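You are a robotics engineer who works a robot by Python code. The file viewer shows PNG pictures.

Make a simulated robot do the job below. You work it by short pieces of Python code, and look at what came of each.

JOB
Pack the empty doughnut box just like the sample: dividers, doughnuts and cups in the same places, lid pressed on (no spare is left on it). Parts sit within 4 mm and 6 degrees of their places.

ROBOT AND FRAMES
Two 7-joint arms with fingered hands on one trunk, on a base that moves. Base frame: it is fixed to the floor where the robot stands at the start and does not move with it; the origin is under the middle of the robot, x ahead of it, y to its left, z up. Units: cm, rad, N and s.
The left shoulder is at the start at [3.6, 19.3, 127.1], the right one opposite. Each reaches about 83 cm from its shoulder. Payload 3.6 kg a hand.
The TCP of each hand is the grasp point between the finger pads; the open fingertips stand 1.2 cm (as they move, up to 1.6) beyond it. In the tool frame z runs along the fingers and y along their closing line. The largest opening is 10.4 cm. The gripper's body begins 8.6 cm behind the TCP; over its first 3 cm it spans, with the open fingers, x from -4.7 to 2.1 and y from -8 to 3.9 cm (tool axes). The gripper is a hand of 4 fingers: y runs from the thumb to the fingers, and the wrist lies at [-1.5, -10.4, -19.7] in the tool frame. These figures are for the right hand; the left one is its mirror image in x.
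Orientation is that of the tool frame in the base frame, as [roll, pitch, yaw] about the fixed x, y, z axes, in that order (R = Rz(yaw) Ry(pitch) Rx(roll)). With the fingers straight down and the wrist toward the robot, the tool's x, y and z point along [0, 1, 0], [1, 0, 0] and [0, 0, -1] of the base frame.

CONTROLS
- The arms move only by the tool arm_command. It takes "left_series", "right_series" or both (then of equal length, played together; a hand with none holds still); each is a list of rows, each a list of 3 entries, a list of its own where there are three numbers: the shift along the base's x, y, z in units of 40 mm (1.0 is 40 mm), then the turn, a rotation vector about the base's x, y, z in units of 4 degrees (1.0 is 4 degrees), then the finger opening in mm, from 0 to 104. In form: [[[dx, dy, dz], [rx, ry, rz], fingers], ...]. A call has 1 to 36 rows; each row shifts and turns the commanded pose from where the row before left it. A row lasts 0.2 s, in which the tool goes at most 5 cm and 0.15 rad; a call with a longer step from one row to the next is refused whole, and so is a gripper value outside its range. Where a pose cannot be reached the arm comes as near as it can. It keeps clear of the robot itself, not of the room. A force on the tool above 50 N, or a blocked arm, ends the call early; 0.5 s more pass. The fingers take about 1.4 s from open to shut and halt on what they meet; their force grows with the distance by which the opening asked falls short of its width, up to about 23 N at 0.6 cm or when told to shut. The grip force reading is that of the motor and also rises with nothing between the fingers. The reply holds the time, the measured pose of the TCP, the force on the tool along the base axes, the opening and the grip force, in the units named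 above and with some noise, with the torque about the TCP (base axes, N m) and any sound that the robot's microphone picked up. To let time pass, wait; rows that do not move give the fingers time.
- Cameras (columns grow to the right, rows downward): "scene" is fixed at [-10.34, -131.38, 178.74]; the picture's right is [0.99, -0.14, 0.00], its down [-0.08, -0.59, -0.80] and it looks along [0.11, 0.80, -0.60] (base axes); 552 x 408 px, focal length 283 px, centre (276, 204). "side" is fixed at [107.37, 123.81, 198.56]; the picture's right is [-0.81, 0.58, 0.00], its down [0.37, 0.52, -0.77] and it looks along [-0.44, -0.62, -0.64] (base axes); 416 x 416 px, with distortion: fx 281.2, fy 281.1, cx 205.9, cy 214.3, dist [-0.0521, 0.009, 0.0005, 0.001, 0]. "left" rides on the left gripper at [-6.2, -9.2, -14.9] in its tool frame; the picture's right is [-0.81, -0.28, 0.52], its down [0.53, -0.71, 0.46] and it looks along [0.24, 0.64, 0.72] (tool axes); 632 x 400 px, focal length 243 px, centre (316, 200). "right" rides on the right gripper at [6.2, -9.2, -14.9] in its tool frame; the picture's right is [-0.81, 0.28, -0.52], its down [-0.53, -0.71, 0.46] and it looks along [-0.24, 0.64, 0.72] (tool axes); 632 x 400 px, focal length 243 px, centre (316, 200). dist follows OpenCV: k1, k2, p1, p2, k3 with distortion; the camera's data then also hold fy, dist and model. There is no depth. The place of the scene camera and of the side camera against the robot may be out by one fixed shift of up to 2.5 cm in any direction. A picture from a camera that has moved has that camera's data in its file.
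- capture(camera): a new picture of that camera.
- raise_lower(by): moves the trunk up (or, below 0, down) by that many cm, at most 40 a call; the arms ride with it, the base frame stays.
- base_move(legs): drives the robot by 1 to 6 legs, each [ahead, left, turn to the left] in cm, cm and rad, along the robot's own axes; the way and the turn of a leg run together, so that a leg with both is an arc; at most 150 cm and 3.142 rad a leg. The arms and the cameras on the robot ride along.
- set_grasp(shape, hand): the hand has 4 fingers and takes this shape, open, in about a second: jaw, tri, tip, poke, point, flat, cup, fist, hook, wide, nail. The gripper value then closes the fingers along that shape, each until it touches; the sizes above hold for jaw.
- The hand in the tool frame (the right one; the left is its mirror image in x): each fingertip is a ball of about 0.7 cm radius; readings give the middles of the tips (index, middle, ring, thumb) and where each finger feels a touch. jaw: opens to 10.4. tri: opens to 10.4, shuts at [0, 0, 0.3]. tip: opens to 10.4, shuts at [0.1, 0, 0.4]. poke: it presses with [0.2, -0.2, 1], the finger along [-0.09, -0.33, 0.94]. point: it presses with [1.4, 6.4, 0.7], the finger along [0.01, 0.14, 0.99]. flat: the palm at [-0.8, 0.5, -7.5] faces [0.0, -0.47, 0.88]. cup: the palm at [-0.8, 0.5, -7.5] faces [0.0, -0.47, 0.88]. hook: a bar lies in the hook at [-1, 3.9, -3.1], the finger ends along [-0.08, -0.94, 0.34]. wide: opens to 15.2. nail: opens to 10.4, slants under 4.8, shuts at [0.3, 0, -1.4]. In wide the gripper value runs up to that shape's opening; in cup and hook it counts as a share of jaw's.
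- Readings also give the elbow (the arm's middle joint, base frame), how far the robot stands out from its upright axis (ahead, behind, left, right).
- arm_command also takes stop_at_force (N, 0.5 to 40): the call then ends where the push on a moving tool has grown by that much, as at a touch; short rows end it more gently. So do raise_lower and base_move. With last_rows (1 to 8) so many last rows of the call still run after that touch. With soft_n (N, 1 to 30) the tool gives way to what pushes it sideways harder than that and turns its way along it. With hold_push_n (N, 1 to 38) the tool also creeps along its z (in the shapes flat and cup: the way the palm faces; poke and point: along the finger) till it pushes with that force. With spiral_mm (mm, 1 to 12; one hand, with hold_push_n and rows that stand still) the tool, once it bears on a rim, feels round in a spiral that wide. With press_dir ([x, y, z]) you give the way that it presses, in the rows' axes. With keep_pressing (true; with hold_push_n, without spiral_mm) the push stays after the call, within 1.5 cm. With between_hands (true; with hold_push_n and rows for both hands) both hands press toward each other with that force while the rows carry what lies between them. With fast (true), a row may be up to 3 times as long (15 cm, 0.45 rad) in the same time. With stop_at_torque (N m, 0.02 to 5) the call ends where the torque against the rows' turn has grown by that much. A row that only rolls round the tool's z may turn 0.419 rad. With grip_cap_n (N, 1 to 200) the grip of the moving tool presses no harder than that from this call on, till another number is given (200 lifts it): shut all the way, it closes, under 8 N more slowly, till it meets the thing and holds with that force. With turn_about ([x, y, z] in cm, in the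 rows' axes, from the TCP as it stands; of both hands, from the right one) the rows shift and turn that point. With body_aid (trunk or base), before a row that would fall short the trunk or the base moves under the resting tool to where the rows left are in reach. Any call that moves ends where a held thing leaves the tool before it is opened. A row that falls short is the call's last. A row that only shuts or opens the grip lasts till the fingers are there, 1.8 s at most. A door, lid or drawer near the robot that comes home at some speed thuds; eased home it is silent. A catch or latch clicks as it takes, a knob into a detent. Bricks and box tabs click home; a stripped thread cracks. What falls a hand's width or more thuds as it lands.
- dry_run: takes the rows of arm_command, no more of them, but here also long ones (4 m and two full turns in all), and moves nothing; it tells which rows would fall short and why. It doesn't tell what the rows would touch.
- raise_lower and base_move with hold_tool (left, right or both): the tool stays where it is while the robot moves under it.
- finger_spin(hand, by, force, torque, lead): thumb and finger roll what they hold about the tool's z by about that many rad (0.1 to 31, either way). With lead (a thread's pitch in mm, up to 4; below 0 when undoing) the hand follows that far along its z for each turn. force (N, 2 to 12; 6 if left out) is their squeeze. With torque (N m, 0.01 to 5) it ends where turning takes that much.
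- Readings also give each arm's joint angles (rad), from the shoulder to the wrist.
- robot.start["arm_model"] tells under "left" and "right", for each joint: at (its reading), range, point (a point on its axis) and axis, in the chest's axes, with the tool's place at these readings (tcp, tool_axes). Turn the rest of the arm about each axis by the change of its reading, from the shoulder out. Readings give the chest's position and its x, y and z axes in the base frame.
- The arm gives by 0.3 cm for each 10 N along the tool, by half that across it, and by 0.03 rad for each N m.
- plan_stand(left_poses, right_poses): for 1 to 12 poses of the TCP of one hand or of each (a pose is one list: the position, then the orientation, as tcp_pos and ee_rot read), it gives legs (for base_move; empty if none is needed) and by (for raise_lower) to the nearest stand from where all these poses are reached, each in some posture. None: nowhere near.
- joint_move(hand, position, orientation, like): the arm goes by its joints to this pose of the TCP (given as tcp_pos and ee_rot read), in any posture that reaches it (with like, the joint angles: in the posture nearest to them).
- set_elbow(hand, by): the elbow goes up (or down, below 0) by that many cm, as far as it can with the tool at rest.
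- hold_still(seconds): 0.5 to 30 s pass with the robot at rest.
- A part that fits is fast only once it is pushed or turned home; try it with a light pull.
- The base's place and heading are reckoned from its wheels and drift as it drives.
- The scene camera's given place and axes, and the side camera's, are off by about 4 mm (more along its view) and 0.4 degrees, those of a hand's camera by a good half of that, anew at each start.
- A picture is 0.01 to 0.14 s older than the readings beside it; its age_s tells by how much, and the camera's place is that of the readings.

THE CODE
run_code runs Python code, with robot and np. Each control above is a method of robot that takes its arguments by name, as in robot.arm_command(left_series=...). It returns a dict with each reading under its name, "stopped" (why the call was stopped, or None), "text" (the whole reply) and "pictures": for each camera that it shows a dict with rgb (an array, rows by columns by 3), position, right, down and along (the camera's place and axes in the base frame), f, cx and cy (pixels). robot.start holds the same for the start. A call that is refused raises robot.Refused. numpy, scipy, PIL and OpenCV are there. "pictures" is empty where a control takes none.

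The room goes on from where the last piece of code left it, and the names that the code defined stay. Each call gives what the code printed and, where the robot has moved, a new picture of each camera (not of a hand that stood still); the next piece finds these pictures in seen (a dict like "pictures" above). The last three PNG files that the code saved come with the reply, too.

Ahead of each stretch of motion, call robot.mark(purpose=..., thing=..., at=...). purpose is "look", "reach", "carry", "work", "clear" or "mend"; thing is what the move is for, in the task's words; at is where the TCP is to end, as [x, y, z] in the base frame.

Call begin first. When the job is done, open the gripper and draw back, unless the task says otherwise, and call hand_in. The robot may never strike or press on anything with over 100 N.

Request:
begin()

```text
The code runs in /workdir/runs/start0.
time: 0.0
left_tcp_pos: [48.06, 34.09, 104.64]
left_ee_rot: [-3.14, 0.0, 1.57]
left_wrist_force: [0.0, -0.7, 0.3]
left_moment: [-0.01, -0.01, -0.02]
left_grip_width: 10.36
left_finger_force: 0.1
left_shape: jaw
left_fingertips: [[-0.6, 5.81, 0.3], [1.12, 5.88, 0.34], [2.8, 6.02, 0.05], [0.01, -5.91, 0.24]]
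left_joint angles: [0.684, 0.953, -0.101, 1.981, 0.867, -1.496, 0.389]
left_elbow: [13.46, 44.56, 111.41]
right_tcp_pos: [30.16, -36.14, 102.98]
right_ee_rot: [3.141, 0.001, 1.57]
right_wrist_force: [0.3, -0.3, 0.7]
right_moment: [0.03, 0.02, 0.04]
right_grip_width: 10.36
right_finger_force: 0.0
right_shape: jaw
right_fingertips: [[0.64, 5.75, 0.25], [-1.03, 6.01, 0.4], [-2.78, 5.9, 0.0], [0.07, -5.91, 0.19]]
right_joint angles: [-0.075, 0.667, 0.745, 2.491, 0.96, -1.665, 0.171]
right_elbow: [-2.52, -40.15, 104.3]
trunk travel left (down, up): [-49.4, 4.2]
robot x, y, heading: [-0.07, 0.24, 0.004]
stands out: [55.7, 26.0, 52.2, 47.6]
chest position: [1.74, -0.09, 127.65]
chest axes: [[0.9592, 0.0, -0.2826], [0.0, 1.0, 0.0], [0.2826, 0.0, 0.9592]]
at 0 s; pictures: scene, right, left, side
```

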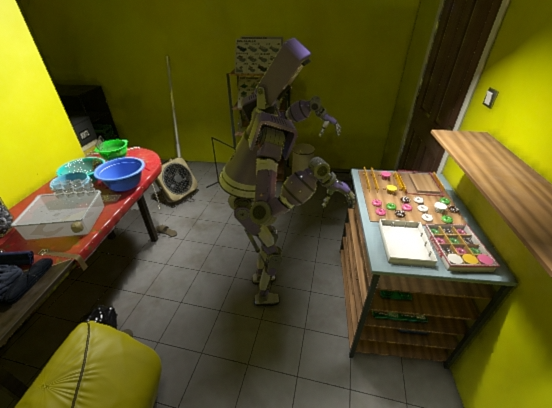

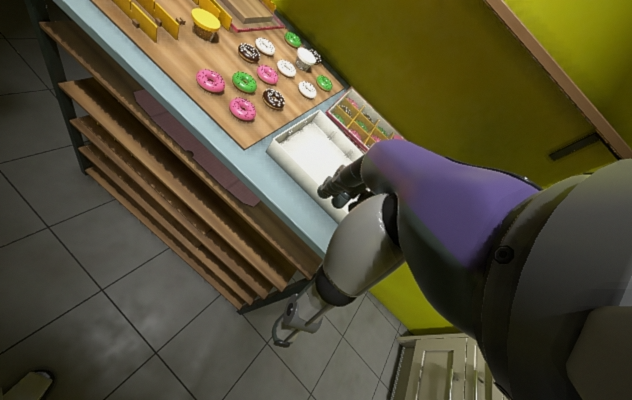

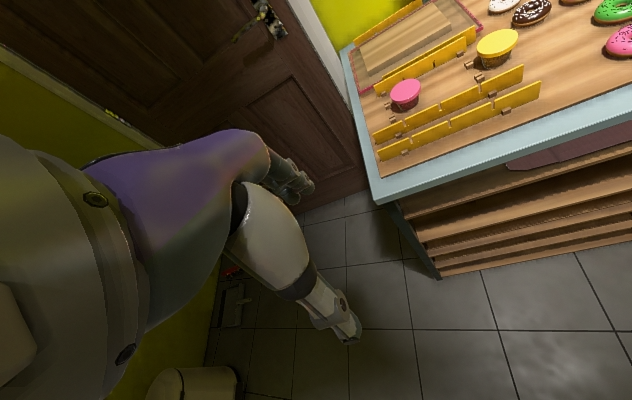

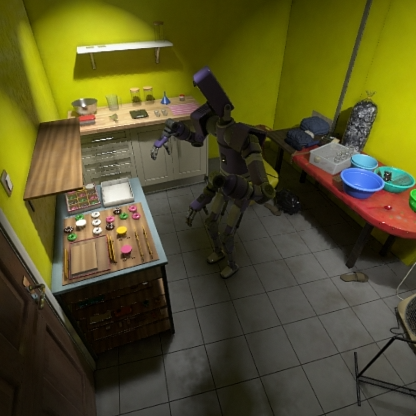

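```python
import numpy as np, cv2
from PIL import Image
print(robot.start.keys())
P=robot.start['pictures']
for k,v in P.items():
    print(k,{a:(b if a!='rgb' else b.shape) for a,b in v.items()})
def crop(p,box,s,name):
    im=Image.fromarray(p['rgb']).crop(box)
    im=im.resize((im.width*s,im.height*s),Image.LANCZOS); im.save(name)
crop(P['scene'],(340,150,530,300),6,'a.png')
crop(P['side'],(45,165,185,305),7,'b.png')
crop(P['right'],(100,0,420,230),4,'c.png')
print(robot.start['arm_model'])
```

```text
dict_keys(['stopped', 'text', 'time', 'left_tcp_pos', 'left_ee_rot', 'left_wrist_force', 'left_moment', 'left_grip_width', 'left_finger_force', 'left_shape', 'left_fingertips', 'left_joint angles', 'left_elbow', 'right_tcp_pos', 'right_ee_rot', 'right_wrist_force', 'right_moment', 'right_grip_width', 'right_finger_force', 'right_shape', 'right_fingertips', 'right_joint angles', 'right_elbow', 'trunk travel left (down, up)', 'robot x, y, heading', 'stands out', 'chest position', 'chest axes', 'pictures', 'arm_model'])
scene {'position': array([ -10.34, -131.38,  178.74]), 'right': array([ 0.9901, -0.1407,  0.    ]), 'down': array([-0.0838, -0.5895, -0.8034]), 'along': array([ 0.113 ,  0.7954, -0.5954]), 'f': 282.8, 'cx': 276.0, 'cy': 204.0, 'age_s': 0.032, 'rgb': (408, 552, 3)}
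right {'position': array([ 21.1 , -29.9 , 117.97]), 'right': array([ 0.2755, -0.8097,  0.5182]), 'down': array([-0.7128, -0.5338, -0.455 ]), 'along': array([ 0.645 , -0.2441, -0.7242]), 'f': 242.9, 'cx': 316.0, 'cy': 200.0, 'age_s': 0.036, 'rgb': (400, 632, 3)}
left {'position': array([ 38.83,  28.15, 119.74]), 'right': array([-0.2743, -0.8098, -0.5186]), 'down': array([-0.7131,  0.5331, -0.4554]), 'along': array([ 0.6452,  0.2449, -0.7238]), 'f': 242.9, 'cx': 316.0, 'cy': 200.0, 'age_s': 0.026, 'rgb': (400, 632, 3)}
side {'position': array([107.37, 123.81, 198.56]), 'right': array([-0.8147,  0.5798,  0.    ]), 'down': array([ 0.3729,  0.524 , -0.7658]), 'along': array([-0.444 , -0.6239, -0.6431]), 'f': 281.2, 'cx': 205.9, 'cy': 214.3, 'fy': 281.1, 'dist': array([-0.0521,  0.009 ,  0.0005,  0.001 ,  0.    ]), 'model': 'radial', 'age_s': 0.051, 'rgb': (416, 416, 3)}
{'left': {'at': [0.68347, 0.95278, -0.10193, 1.98077, 0.86778, -1.4961, 0.38973], 'range': [[-1.15192, 2.96706], [-0.40143, 2.56563], [-2.56563, 2.56563], [0.03491, 2.51327], [-2.86234, 2.86234], [-2.00713, 2.00713], [-3.00197, 3.00197]], 'point': [[2.0, 12.46, 0.0], [2.0, 19.26, 0.0], [5.42, 26.89, -4.21], [15.82, 44.52, -12.37], [23.37, 43.14, -6.5], [35.31, 35.72, 7.14], [39.73, 35.72, 3.86]], 'axis': [[0.0, -1.0, 0.0], [0.7753, 0.0, 0.6315], [-0.3659, -0.815, 0.4493], [0.4332, -0.5764, -0.6929], [-0.6096, 0.3789, -0.6963], [-0.2265, -0.925, -0.3051], [-0.803, 0.0001, 0.5959]], 'slides': [False, False, False, False, False, False, False], 'tcp': [50.9, 34.21, -8.83], 'tool_axes': [[0.0, 1.0, -0.0001], [0.9592, 0.0, 0.2827], [0.2827, -0.0001, -0.9592]]}, 'right': {'at': [-0.0747, 0.66654, 0.74508, 2.49041, 0.9608, -1.66435, 0.17034], 'range': [[-1.15192, 2.96706], [-0.40143, 2.56563], [-2.56563, 2.56563], [0.03491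, 2.51327], [-2.86234, 2.86234], [-2.00713, 2.00713], [-3.00197, 3.00197]], 'point': [[2.0, -12.46, 0.0], [2.0, -19.26, 0.0], [1.45, -25.05, -7.34], [2.4, -40.1, -23.4], [8.76, -40.88, -16.17], [18.75, -37.57, 0.35], [23.17, -37.57, -2.92]], 'axis': [[0.0, -1.0, 0.0], [-0.9972, 0.0, 0.0747], [-0.0587, -0.6182, -0.7838], [-0.6422, -0.5777, 0.5038], [0.5099, 0.1687, 0.8435], [0.1012, -0.9855, 0.136], [0.8029, 0.0002, -0.5961]], 'slides': [False, False, False, False, False, False, False], 'tcp': [34.34, -36.07, -15.62], 'tool_axes': [[-0.0001, 1.0, 0.0002], [0.9593, 0.0001, 0.2825], [0.2825, 0.0002, -0.9593]]}}
at 0 s; pictures: a.png, b.png, c.png
```

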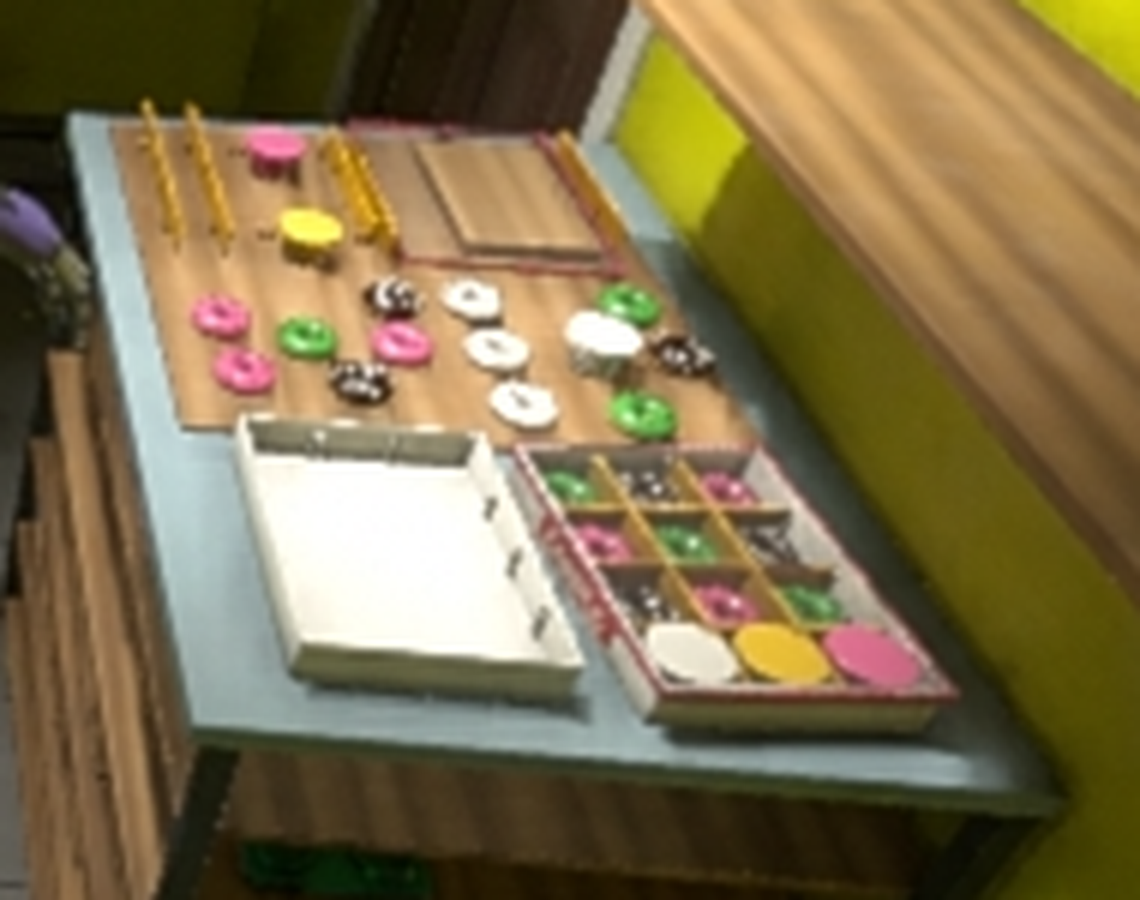

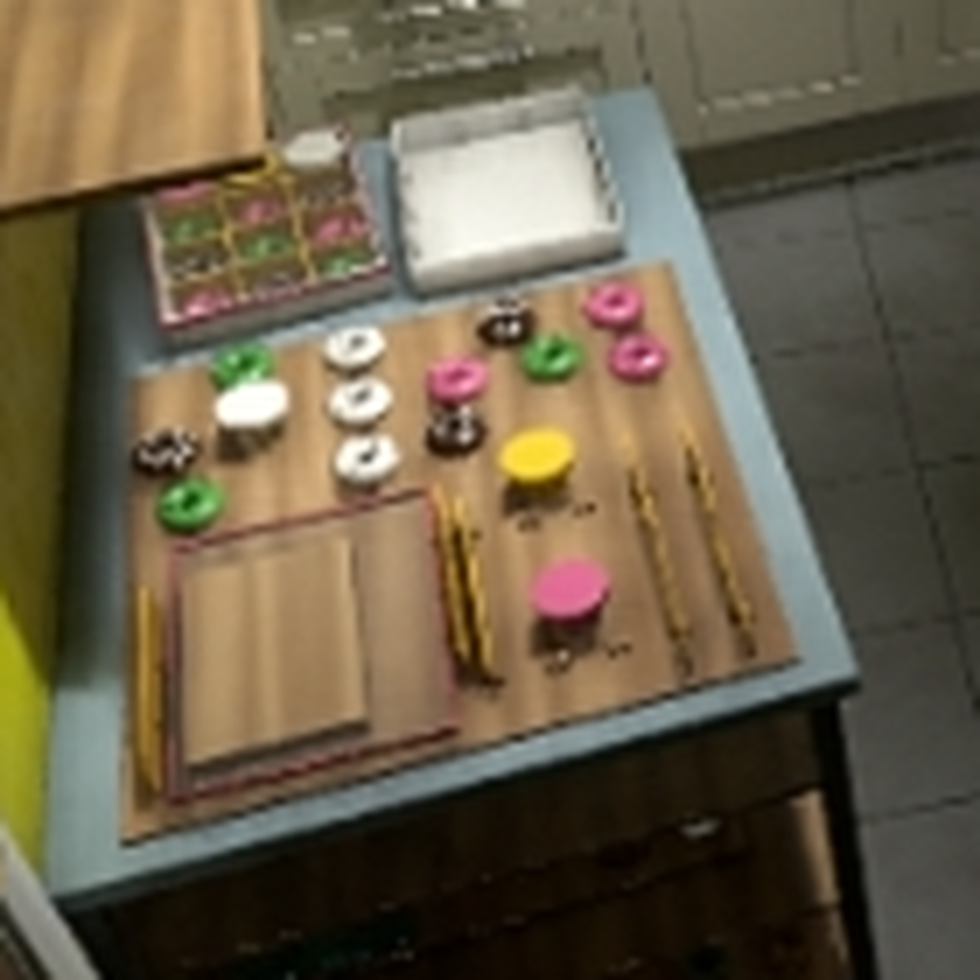

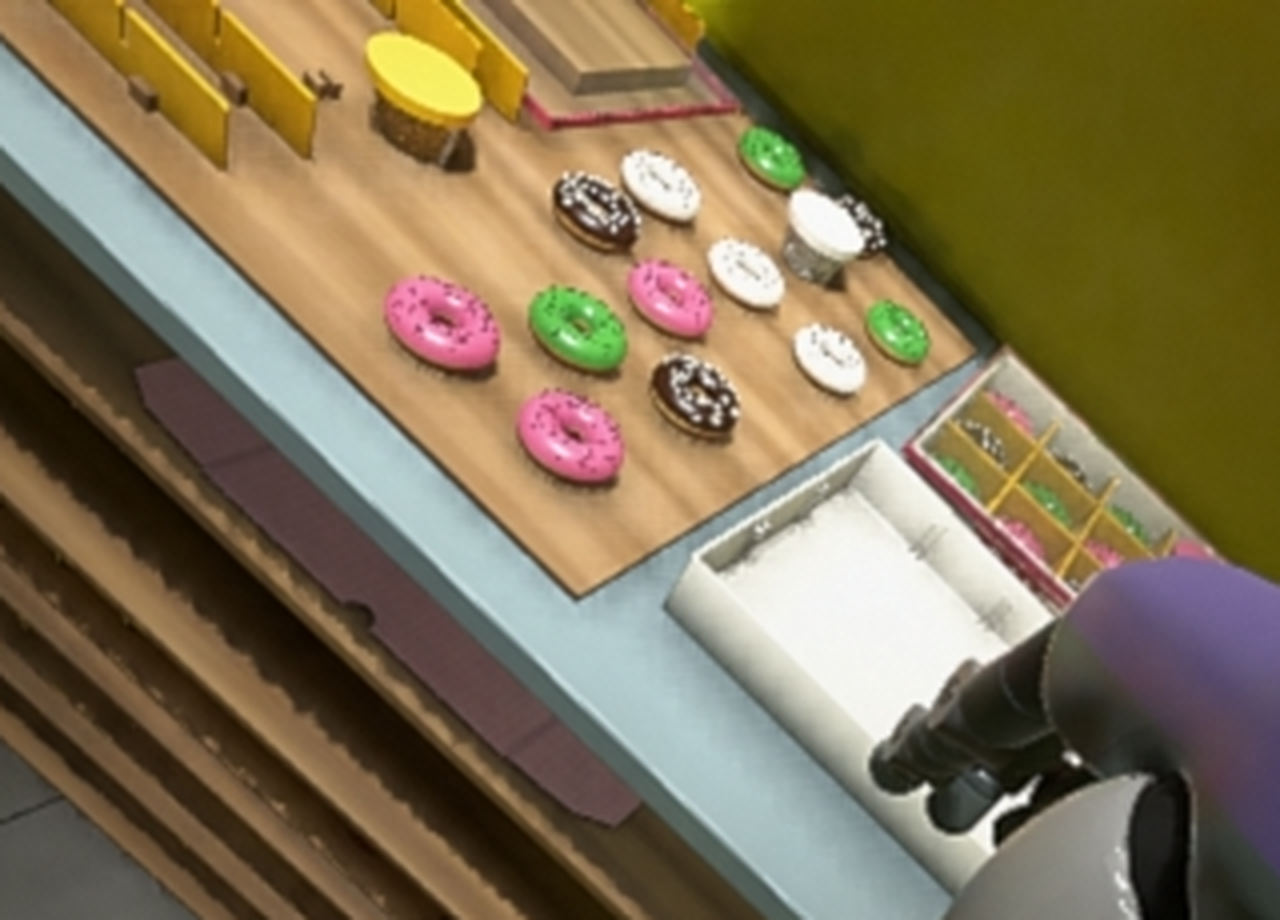

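```python
import time
def cap(cam,n=1):
    ims=[]
    for i in range(n):
        r=robot.capture(camera=cam)
        p=r['pictures'][cam]
        ims.append(p['rgb'].astype(float))
    p=dict(p); p['rgb']=np.clip(np.mean(ims,0)+.5,0,255).astype(np.uint8)
    return p
S={c:cap(c,4) for c in ['scene','side','left','right']}
crop(S['left'],(335,0,632,215),5,'a.png')
crop(S['left'],(360,40,560,190),8,'b.png')
r=robot.capture(camera='left'); print(r['text'])
```

```text
taken
at 0 s; pictures: a.png, b.png
```

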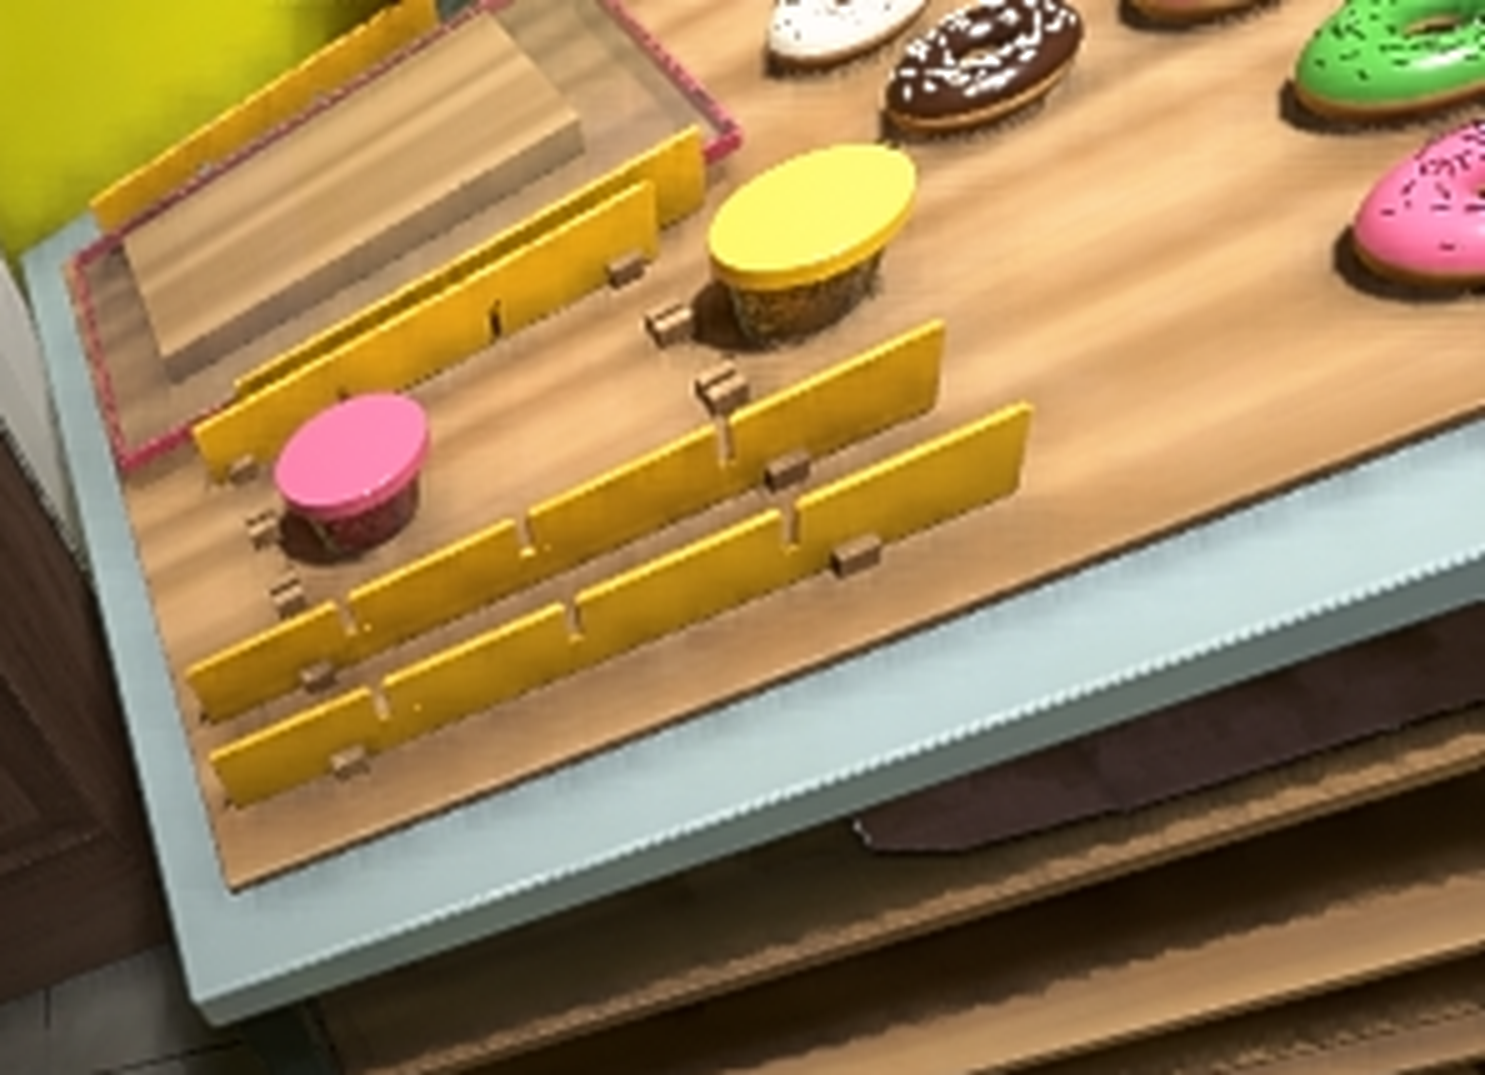

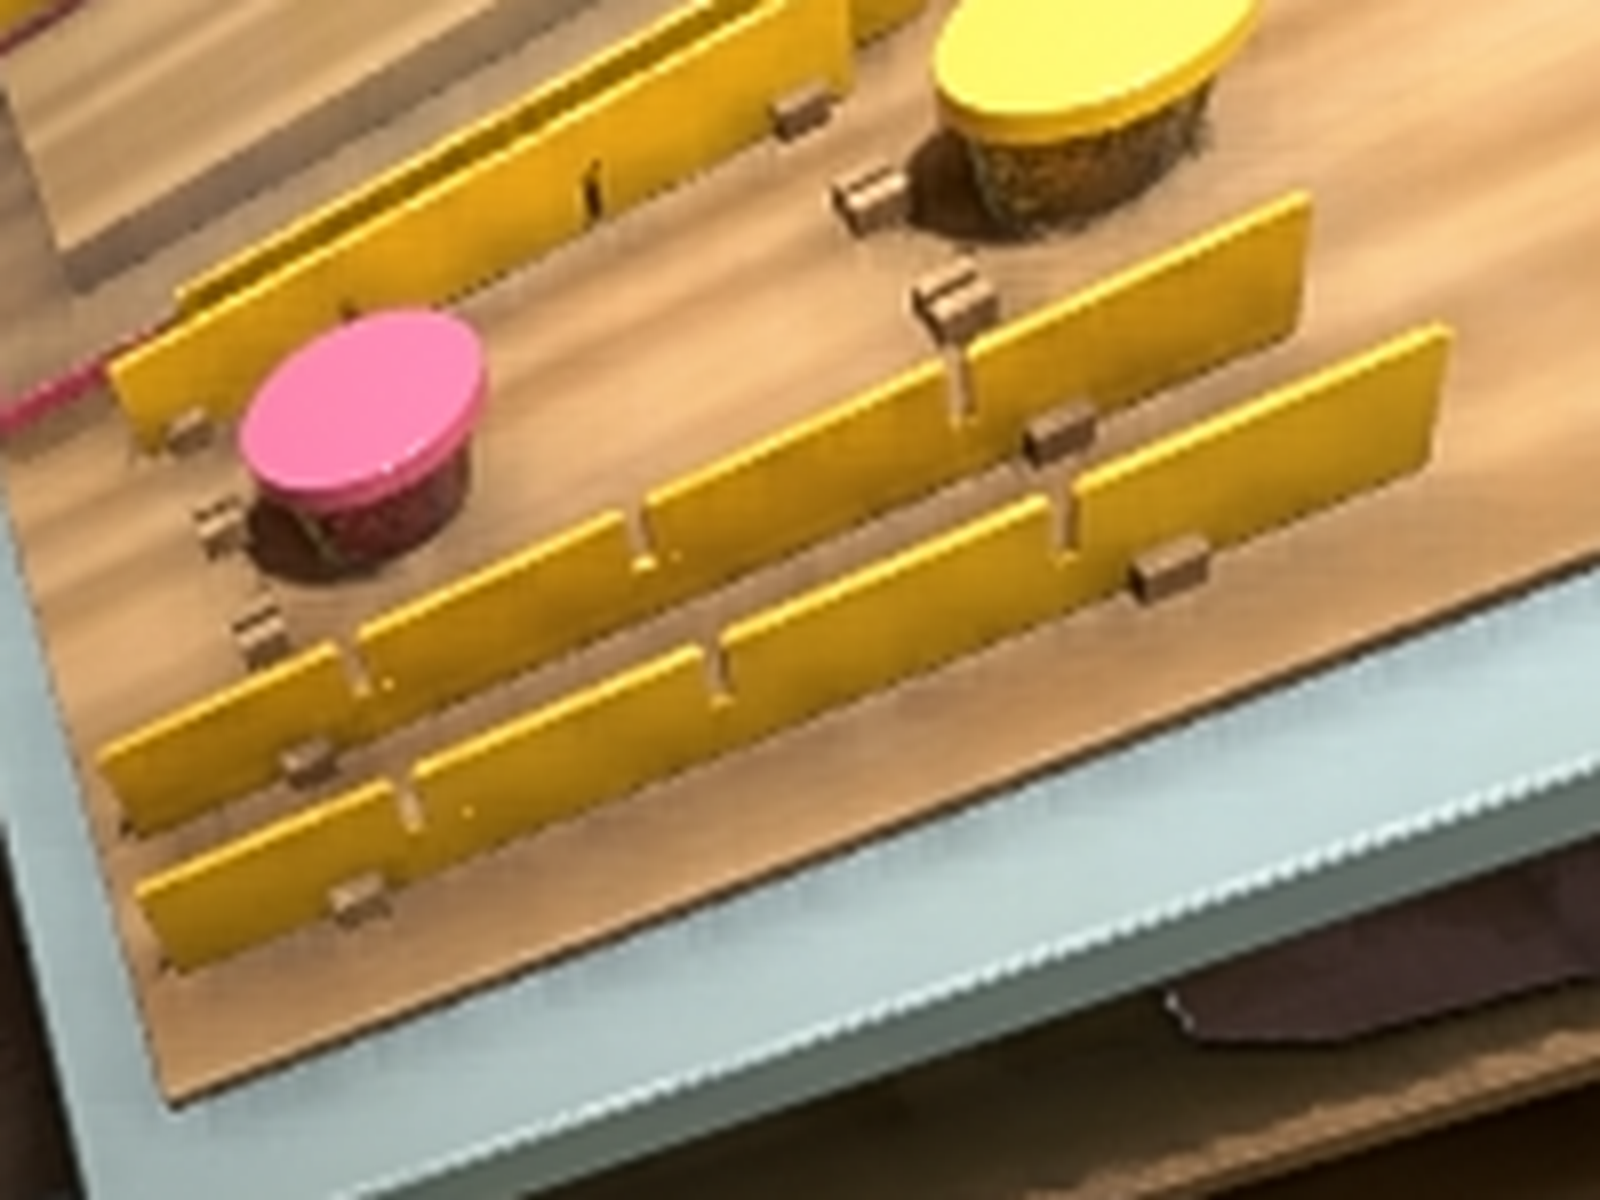

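```python
from scipy.spatial.transform import Rotation as Ro
def ray(p,u,v):
    if 'dist' in p:
        K=np.array([[p['f'],0,p['cx']],[0,p['fy'],p['cy']],[0,0,1]])
        x,y=cv2.undistortPoints(np.array([[[u,v]]],float),K,np.array(p['dist']))[0,0]
    else:
        x=(u-p['cx'])/p['f']; y=(v-p['cy'])/p['f']
    d=p['along']+x*p['right']+y*p['down']
    return np.array(p['position'],float),d/np.linalg.norm(d)
def proj(p,X):
    X=np.asarray(X,float)-p['position']
    z=X@p['along']; x=X@p['right']/z; y=X@p['down']/z
    if 'dist' in p:
        k1,k2,p1,p2,k3=p['dist']; r2=x*x+y*y; g=1+k1*r2+k2*r2**2
        x,y=x*g+2*p1*x*y+p2*(r2+2*x*x), y*g+p1*(r2+2*y*y)+2*p2*x*y
        return np.stack([p['cx']+p['f']*x,p['cy']+p['fy']*y],-1)
    return np.stack([p['cx']+p['f']*x,p['cy']+p['f']*y],-1)
def onz(p,u,v,z):
    o,d=ray(p,u,v); return o+d*(z-o[2])/d[2]
def tri(obs):
    A=np.zeros((3,3));b=np.zeros(3);R=[]
    for p,u,v in obs:
        o,d=ray(p,u,v); M=np.eye(3)-np.outer(d,d); A+=M;b+=M@o;R.append((o,M))
    X=np.linalg.solve(A,b)
    return X.round(2),[round(float(np.linalg.norm(M@(X-o))),2) for o,M in R]
# continuous pixel coords (pixel centre = i+0.5)
sc=lambda u,v:(S['scene'],340+u/6,150+v/6)
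si=lambda u,v:(S['side'],45+u/7,165+v/7)
ri=lambda u,v:(S['right'],100+u/4,v/4)
le=lambda u,v:(S['left'],335+u/5,v/5)
print('board near right',tri([sc(183,428),si(668,262),ri(580,598)]))
print('board near left',tri([sc(110,127),si(800,660),le(232,888)]))
print('table near left',tri([sc(68,113),si(860,682),le(198,1003)]))
print('table near right',tri([sc(192,728),si(648,87)]))
print('yellow cup',tri([sc(310,229),si(537,455),ri(423,77),le(812,208)]),tri([ri(423,77),le(812,208)]))
print('pink cup',tri([sc(276,146),si(570,587),le(352,447)]))
print('white cup',tri([sc(603,333),si(252,404),ri(827,222)]))
print('board far right',tri([sc(765,445),si(133,378),ri(976,352)]))
print('box corner NL',tri([sc(241,418),si(620,222),ri(693,555)]))
print('box corner FL',tri([sc(484,432),si(413,268),ri(877,442)]))
print('box corner NR',tri([sc(298,645),si(582,88)]))
print('box corner FR',tri([sc(582,660),si(393,124)]))
print('long1 end', tri([ri(228,108),le(1030,405)]), 'bottom',tri([ri(224,168),le(1020,487)]))
print('long2 end', tri([ri(316,100),le(942,322)]), 'bottom',tri([ri(310,157),le(937,402)]))
```

```text
board near right (array([ 55.32, -25.05,  81.79]), [0.53, 0.74, 0.89])
board near left (array([68.97, 27.05, 81.7 ]), [0.33, 0.55, 0.5])
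table near left (array([65.72, 30.87, 81.19]), [0.77, 0.78, 0.71])
table near right (array([ 43.32, -56.32,  81.31]), [0.52, 0.52])
yellow cup (array([77.59, -2.05, 85.46]), [0.76, 0.85, 0.76, 0.44]) (array([77.43, -2.05, 84.84]), [0.15, 0.15])
pink cup (array([81.52, 13.7 , 85.85]), [0.42, 0.6, 0.67])
white cup (array([ 95.71, -22.43,  85.77]), [0.77, 0.65, 1.07])
board far right (array([103.01, -36.53,  82.63]), [1.45, 0.89, 1.72])
box corner NL (array([ 58.22, -28.5 ,  85.61]), [0.4, 0.72, 0.86])
box corner FL (array([ 77.39, -33.43,  85.43]), [0.8, 0.6, 1.2])
box corner NR (array([ 51.67, -53.44,  85.78]), [0.41, 0.41])
box corner FR (array([ 70.86, -58.  ,  86.22]), [0.22, 0.22])
long1 end (array([65.53,  0.49, 84.27]), [0.06, 0.06]) bottom (array([65.37,  0.49, 81.23]), [0.0, 0.0])
long2 end (array([70.19, -0.7 , 84.32]), [0.04, 0.04]) bottom (array([70.09, -0.75, 81.26]), [0.02, 0.02])
at 0 s; pictures: none, as the robot has not moved
```

```python
TH=np.radians(-14.6)
U=np.array([np.cos(TH),np.sin(TH),0]);V=np.array([-np.sin(TH),np.cos(TH),0]);Z=np.array([0,0,1.])
def T2B(u,v,z): return u*U+v*V+z*Z
def B2T(X): X=np.asarray(X); return np.stack([X@U,X@V,X[...,2]],-1)
def ortho(p,z,ur,vr,s=10,grid=5,name=None):
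    # picture: up=+u, left=+v
    us=np.arange(ur[1],ur[0],-1/s)-.5/s; vs=np.arange(vr[1],vr[0],-1/s)-.5/s
    X=us[:,None,None]*U+vs[None,:,None]*V+z*Z
    q=proj(p,X).astype(np.float32)-.5
    bad=((X-p['position'])@p['along'])<1
    q[bad]=-10
    im=cv2.remap(p['rgb'],q[...,0],q[...,1],cv2.INTER_CUBIC)
    if grid:
        ov=im.copy()
        for u in np.arange(np.ceil(ur[0]/grid)*grid,ur[1],grid):
            y=int(round((ur[1]-u)*s-.5)); cv2.line(ov,(0,y),(im.shape[1],y),(0,255,255),1)
        for v in np.arange(np.ceil(vr[0]/grid)*grid,vr[1],grid):
            x=int(round((vr[1]-v)*s-.5)); cv2.line(ov,(x,0),(x,im.shape[0]),(0,255,255),1)
        im=cv2.addWeighted(ov,.3,im,.7,0)
        for u in np.arange(np.ceil(ur[0]/grid)*grid,ur[1],grid):
            y=int(round((ur[1]-u)*s)); cv2.putText(im,'%g'%u,(2,y-2),0,.45,(0,0,255),1,cv2.LINE_AA)
        for v in np.arange(np.ceil(vr[0]/grid)*grid,vr[1],grid):
            x=int(round((vr[1]-v)*s)); cv2.putText(im,'%g'%v,(x+2,12),0,.45,(0,0,255),1,cv2.LINE_AA)
    if name: Image.fromarray(im).save(name)
    return im
ortho(S['scene'],85,(50,120),(-50,55),12,name='a.png')
ortho(S['side'],85,(50,120),(-50,55),12,name='b.png')
ortho(S['right'],83,(50,120),(-50,55),12,name='c.png')
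print(B2T(tri([(S['scene'],430,130.5),(S['side'],83,187)])[0]))
```

```text
[ 88.09198802  21.07584748 121.51      ]
at 0 s; pictures: a.png, b.png, c.png
```

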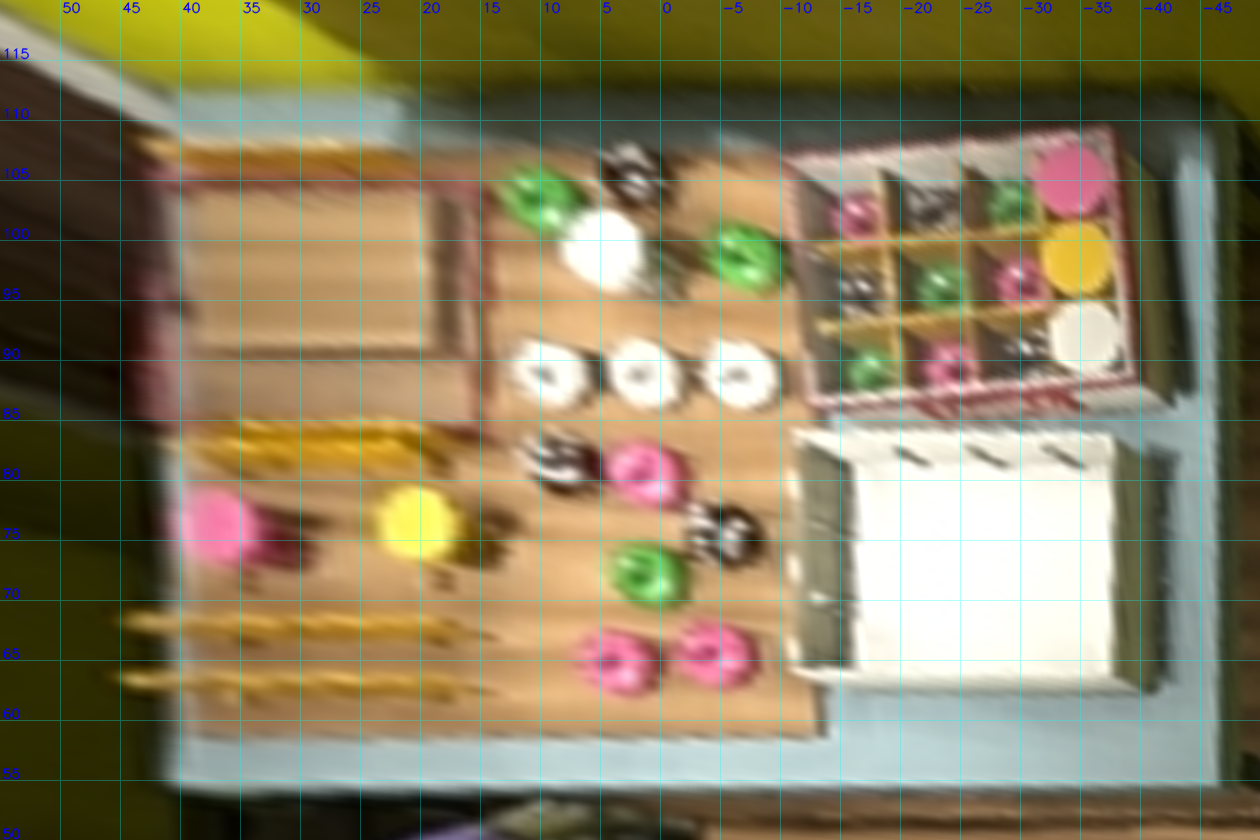

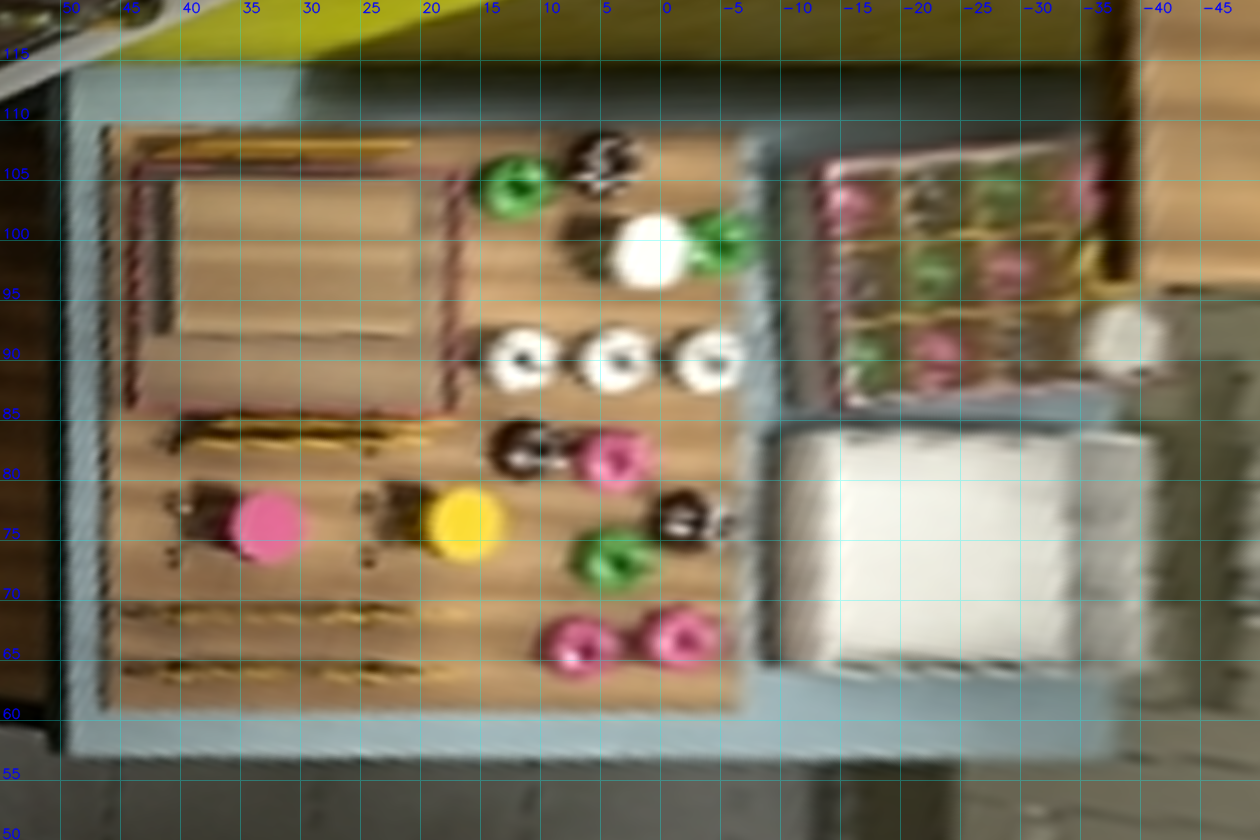

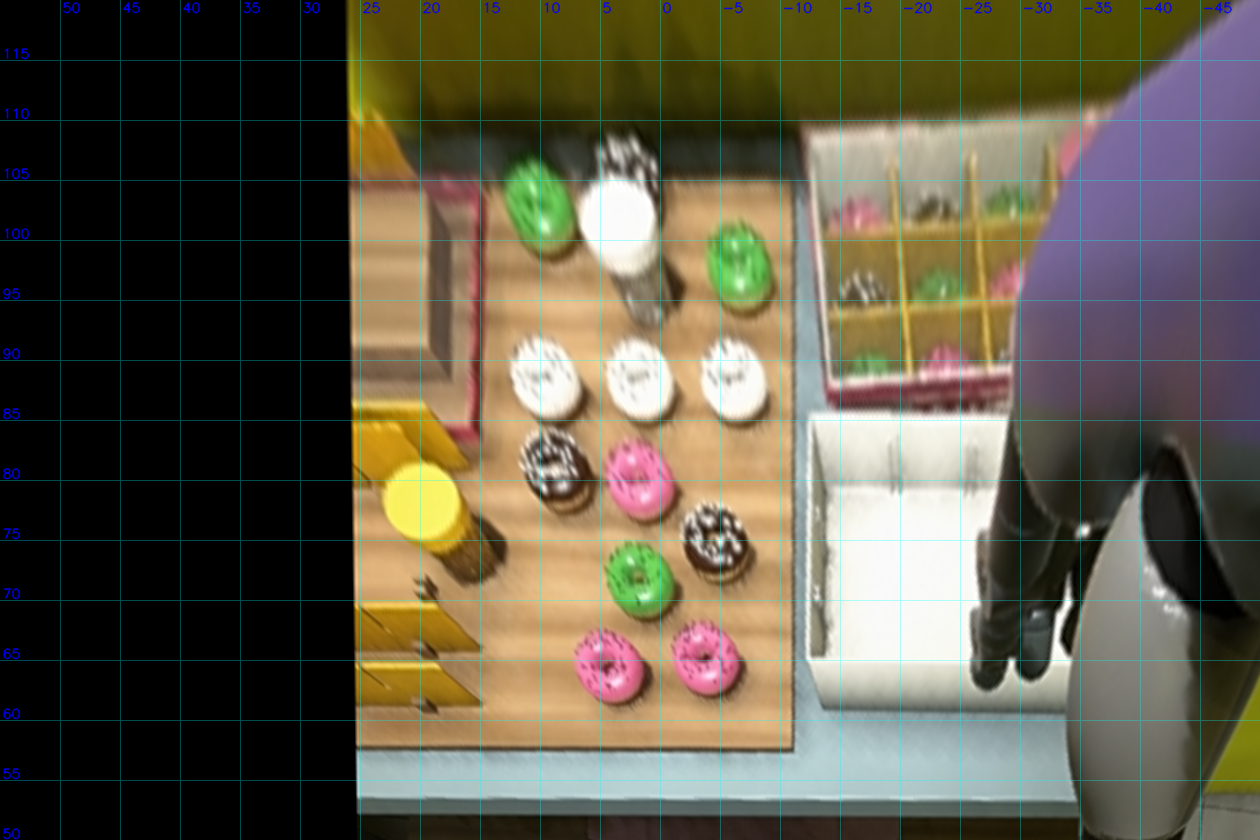

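```python
crop(S['scene'],(190,20,400,330),4,'a.png')
crop(S['side'],(0,50,300,350),4,'b.png')
X,res=tri([(S['scene'],430,130.5),(S['side'],83,187)]);print(B2T(X),res)
def Rdown(yaw):
    # fingers down; tool y (thumb->fingers) along heading yaw (base)
    y=np.array([np.cos(yaw),np.sin(yaw),0]);z=np.array([0,0,-1.]);return np.stack([np.cross(y,z),y,z],1)
def rpy(R): return Ro.from_matrix(R).as_euler('xyz')
def pose(u,v,z,yaw=0): return [float(a) for a in list(T2B(u,v,z))+list(rpy(Rdown(TH+np.radians(yaw))))]
print(robot.plan_stand(right_poses=[pose(63,30,84),pose(70,-25,84),pose(77,-25,84),pose(83,30,84),pose(74,-19,84,90),pose(74,-32,84,90)]))
print(robot.plan_stand(left_poses=[pose(63,30,84),pose(70,-25,84),pose(77,-25,84),pose(83,30,84),pose(74,-19,84,-90),pose(74,-32,84,-90)]))
print(robot.plan_stand(left_poses=[pose(63,30,84),pose(107,30,84),pose(77,-25,84),pose(83,30,84),pose(74,-19,84,-90),pose(74,-32,84,-90)]))
print(robot.plan_stand(right_poses=[pose(63,30,84),pose(107,30,84),pose(77,-25,84),pose(83,30,84),pose(74,-19,84,90),pose(74,-32,84,90)]))
print(robot.plan_stand(right_poses=[pose(105,3,83,45),pose(65,-15,83,45),pose(65,-35,83,45)]))
```

```text
[ 88.09198802  21.07584748 121.51      ] [0.7, 0.7]
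{'stopped': None, 'text': 'legs: [[30.0, 0.0, 0.0]]\nby: -20.0', 'legs': [[30.0, 0.0, 0.0]], 'by': -20.0, 'pictures': {}}
{'stopped': None, 'text': 'legs: [[22.5, -22.5, 0.0], [0.0, 0.0, -0.262]]\nby: -20.0', 'legs': [[22.5, -22.5, 0.0], [0.0, 0.0, -0.262]], 'by': -20.0, 'pictures': {}}
{'stopped': None, 'text': 'legs: [[30.0, 0.0, 0.0], [0.0, 0.0, -1.047]]\nby: -40.0', 'legs': [[30.0, 0.0, 0.0], [0.0, 0.0, -1.047]], 'by': -40.0, 'pictures': {}}
{'stopped': None, 'text': 'legs: [[30.0, 0.0, 0.0], [0.0, 0.0, 0.524]]\nby: -20.0', 'legs': [[30.0, 0.0, 0.0], [0.0, 0.0, 0.524]], 'by': -20.0, 'pictures': {}}
{'stopped': None, 'text': 'legs: [[30.0, 0.0, 0.0], [0.0, 0.0, 0.524]]\nby: -30.0', 'legs': [[30.0, 0.0, 0.0], [0.0, 0.0, 0.524]], 'by': -30.0, 'pictures': {}}
at 0 s; pictures: scene, side, a.png, b.png
```

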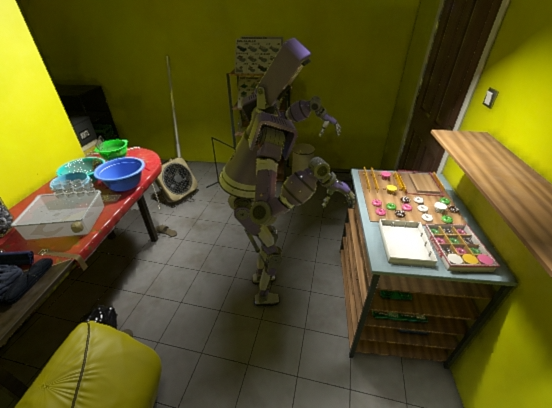

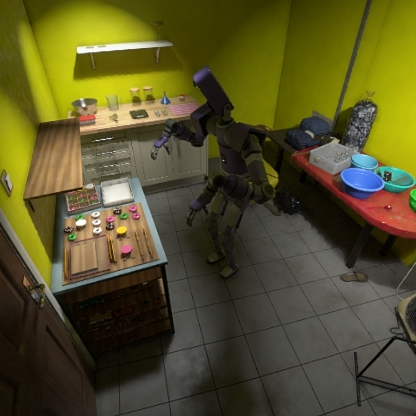

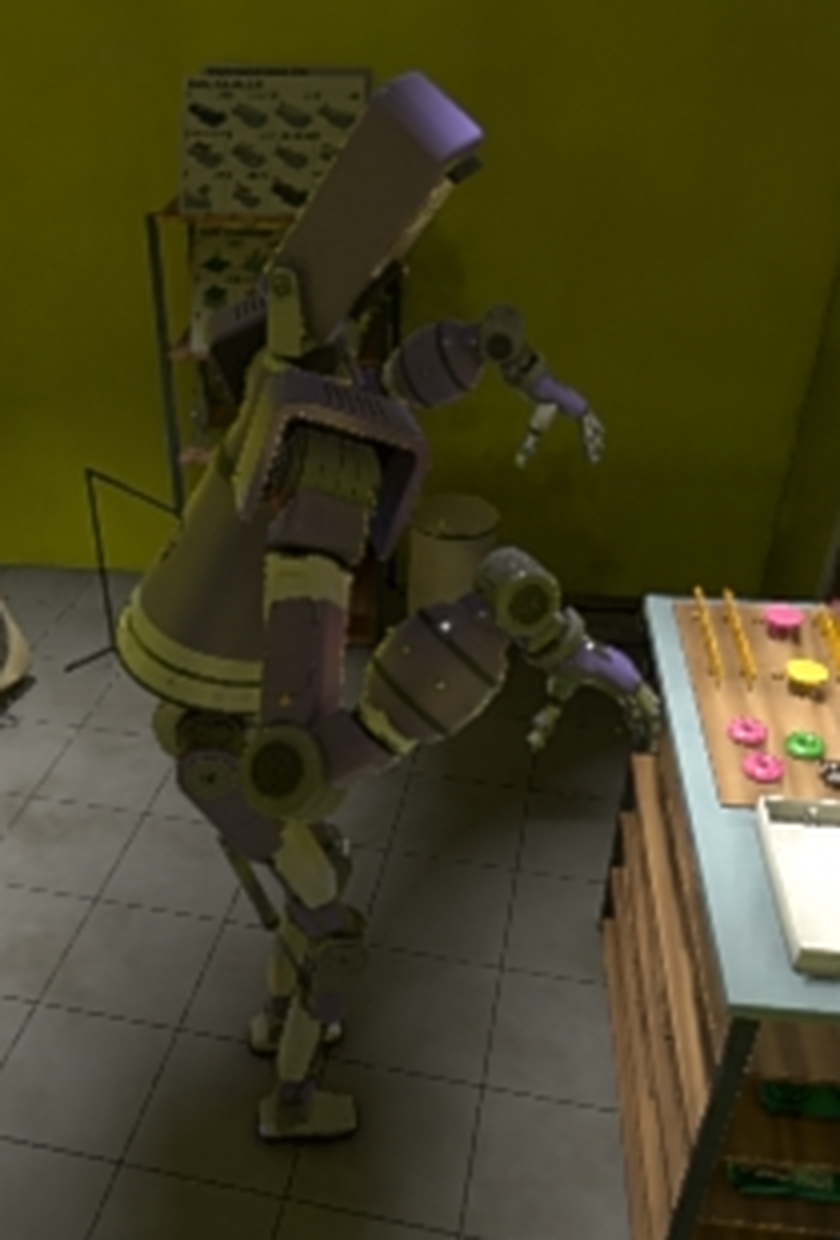

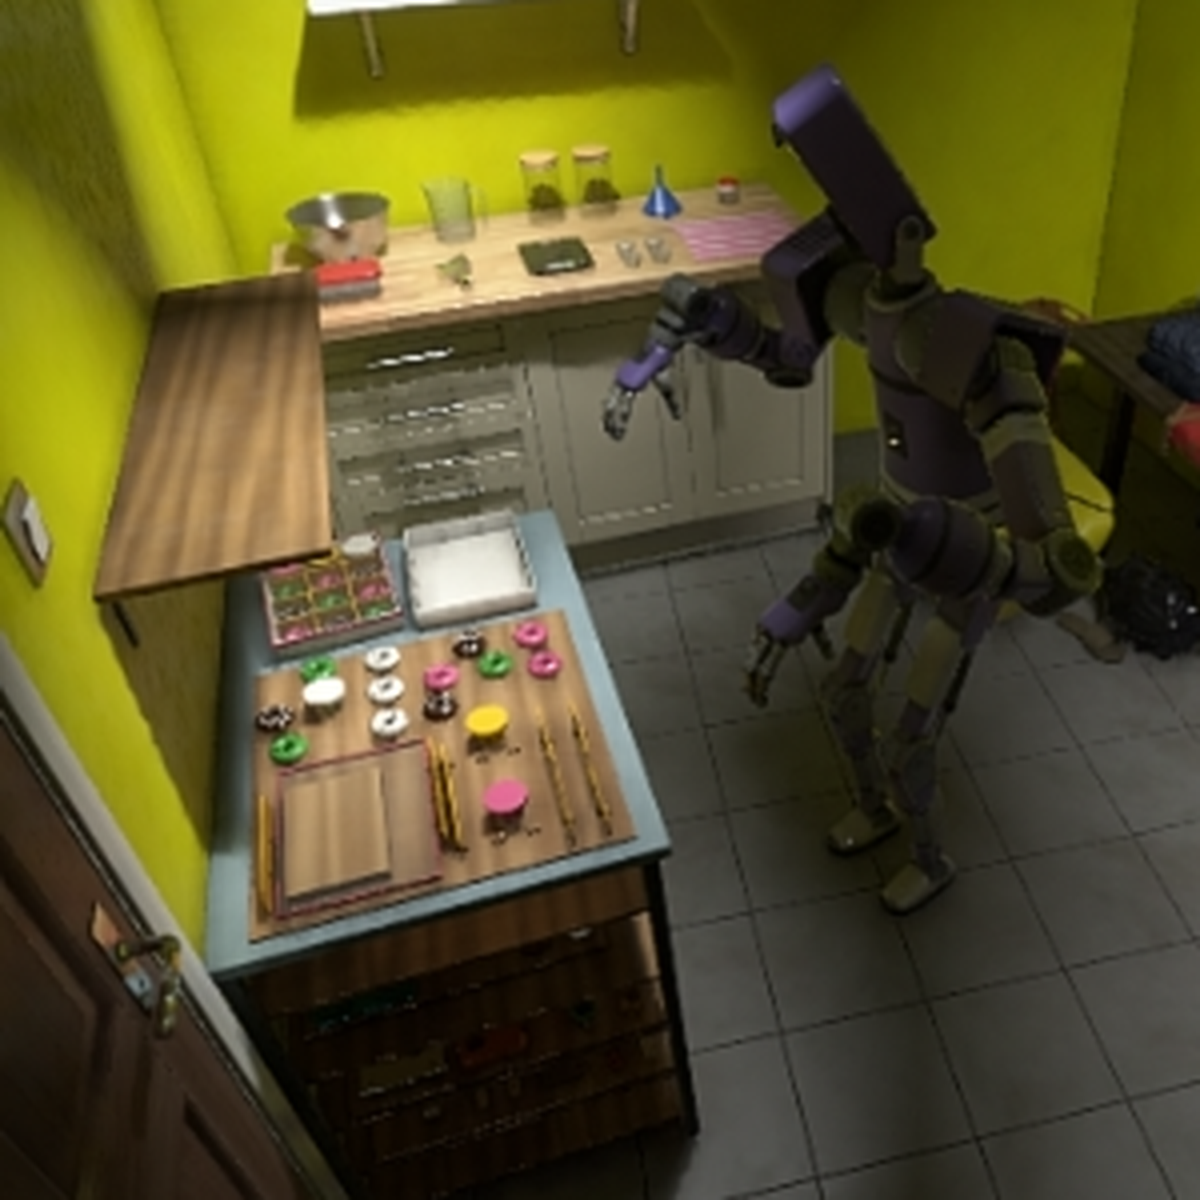

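```python
def hyp(u,v,z,yaw,st):
    # pose as if robot stood at st=(ub,vb,heading rel. table, deg)
    h=np.radians(st[2]);c,s=np.cos(h),np.sin(h)
    du,dv=u-st[0],v-st[1]
    return [float(c*du+s*dv),float(-s*du+c*dv),float(z)]+[float(a) for a in rpy(Rdown(np.radians(yaw)-h))]
t0=time.time()
Lp=[(63.3,30,84,0),(70.5,-25,84,0),(77,-25,84,0),(70.5,-25,92,0),(83,30,84,0),(74,-19,84,-90),(74,-32,84,-90)]
for st in [(30,-5,0),(30,-5,-15),(32,0,-25),(30,-10,0),(35,-5,-15)]:
    print(st,robot.plan_stand(left_poses=[hyp(*p,st) for p in Lp])['text'].replace('\n',' '), '| far', robot.plan_stand(left_poses=[hyp(107.5,30,84,0,st)])['text'].replace('\n',' '),
     '| R far', robot.plan_stand(right_poses=[hyp(105,3,83,45,st)])['text'].replace('\n',' '),time.time()-t0)
r=robot.dry_run(left_series=[[[20/4,-20/4,-20/4],[0,0,0],50]]);print(r['text'])
r=robot.dry_run(left_series=[[[35/4,-10/4,-20/4],[0,0,0],50]]);print(r['text'])
```

```text
(30, -5, 0) legs: [[7.5, -7.5, 0.0]] by: -10.0 | far legs: [[15.0, 7.5, 0.0]] by: -10.0 | R far legs: [[15.0, 7.5, 0.0]] by: -20.0 0.9039685726165771
(30, -5, -15) legs: [] by: -10.0 | far legs: [[7.5, 7.5, 0.0]] by: -20.0 | R far legs: [[15.0, 15.0, 0.0]] by: -20.0 1.7712042331695557
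(32, 0, -25) legs: [[7.5, 0.0, 0.0]] by: 0.0 | far legs: [[7.5, 7.5, 0.0]] by: -10.0 | R far legs: [[15.0, 15.0, 0.0]] by: -20.0 2.60552716255188
(30, -10, 0) legs: [] by: -20.0 | far legs: [[15.0, 15.0, 0.0]] by: -10.0 | R far legs: [[15.0, 7.5, 0.0]] by: -20.0 3.3944809436798096
(35, -5, -15) legs: [[7.5, 0.0, 0.0]] by: 0.0 | far legs: [[7.5, 7.5, 0.0]] by: -10.0 | R far legs: [[15.0, 15.0, 0.0]] by: -10.0 4.243098735809326
every row is in reach
left fingertips at the last pose, as now bent (base frame): [[73.9, 13.6, 84.5], [74.0, 15.3, 84.4], [74.1, 17.0, 84.8], [62.2, 14.2, 84.6]]
left hand would fall short: row 1 (row 1: the arm is stretched; short by 13.7 cm and 0.0 rad; no clear posture reaches the last pose from here; it does with the base 10.0 cm ahead and 0.0 to the left and the trunk moved by -15.0; with body_aid the robot looks for a place from which the rows are in reach)
left fingertips at the last pose, as now bent (base frame): [[88.9, 23.6, 84.5], [89.0, 25.3, 84.4], [89.1, 27.0, 84.8], [77.2, 24.2, 84.6]]
at 0 s; pictures: scene, side
```

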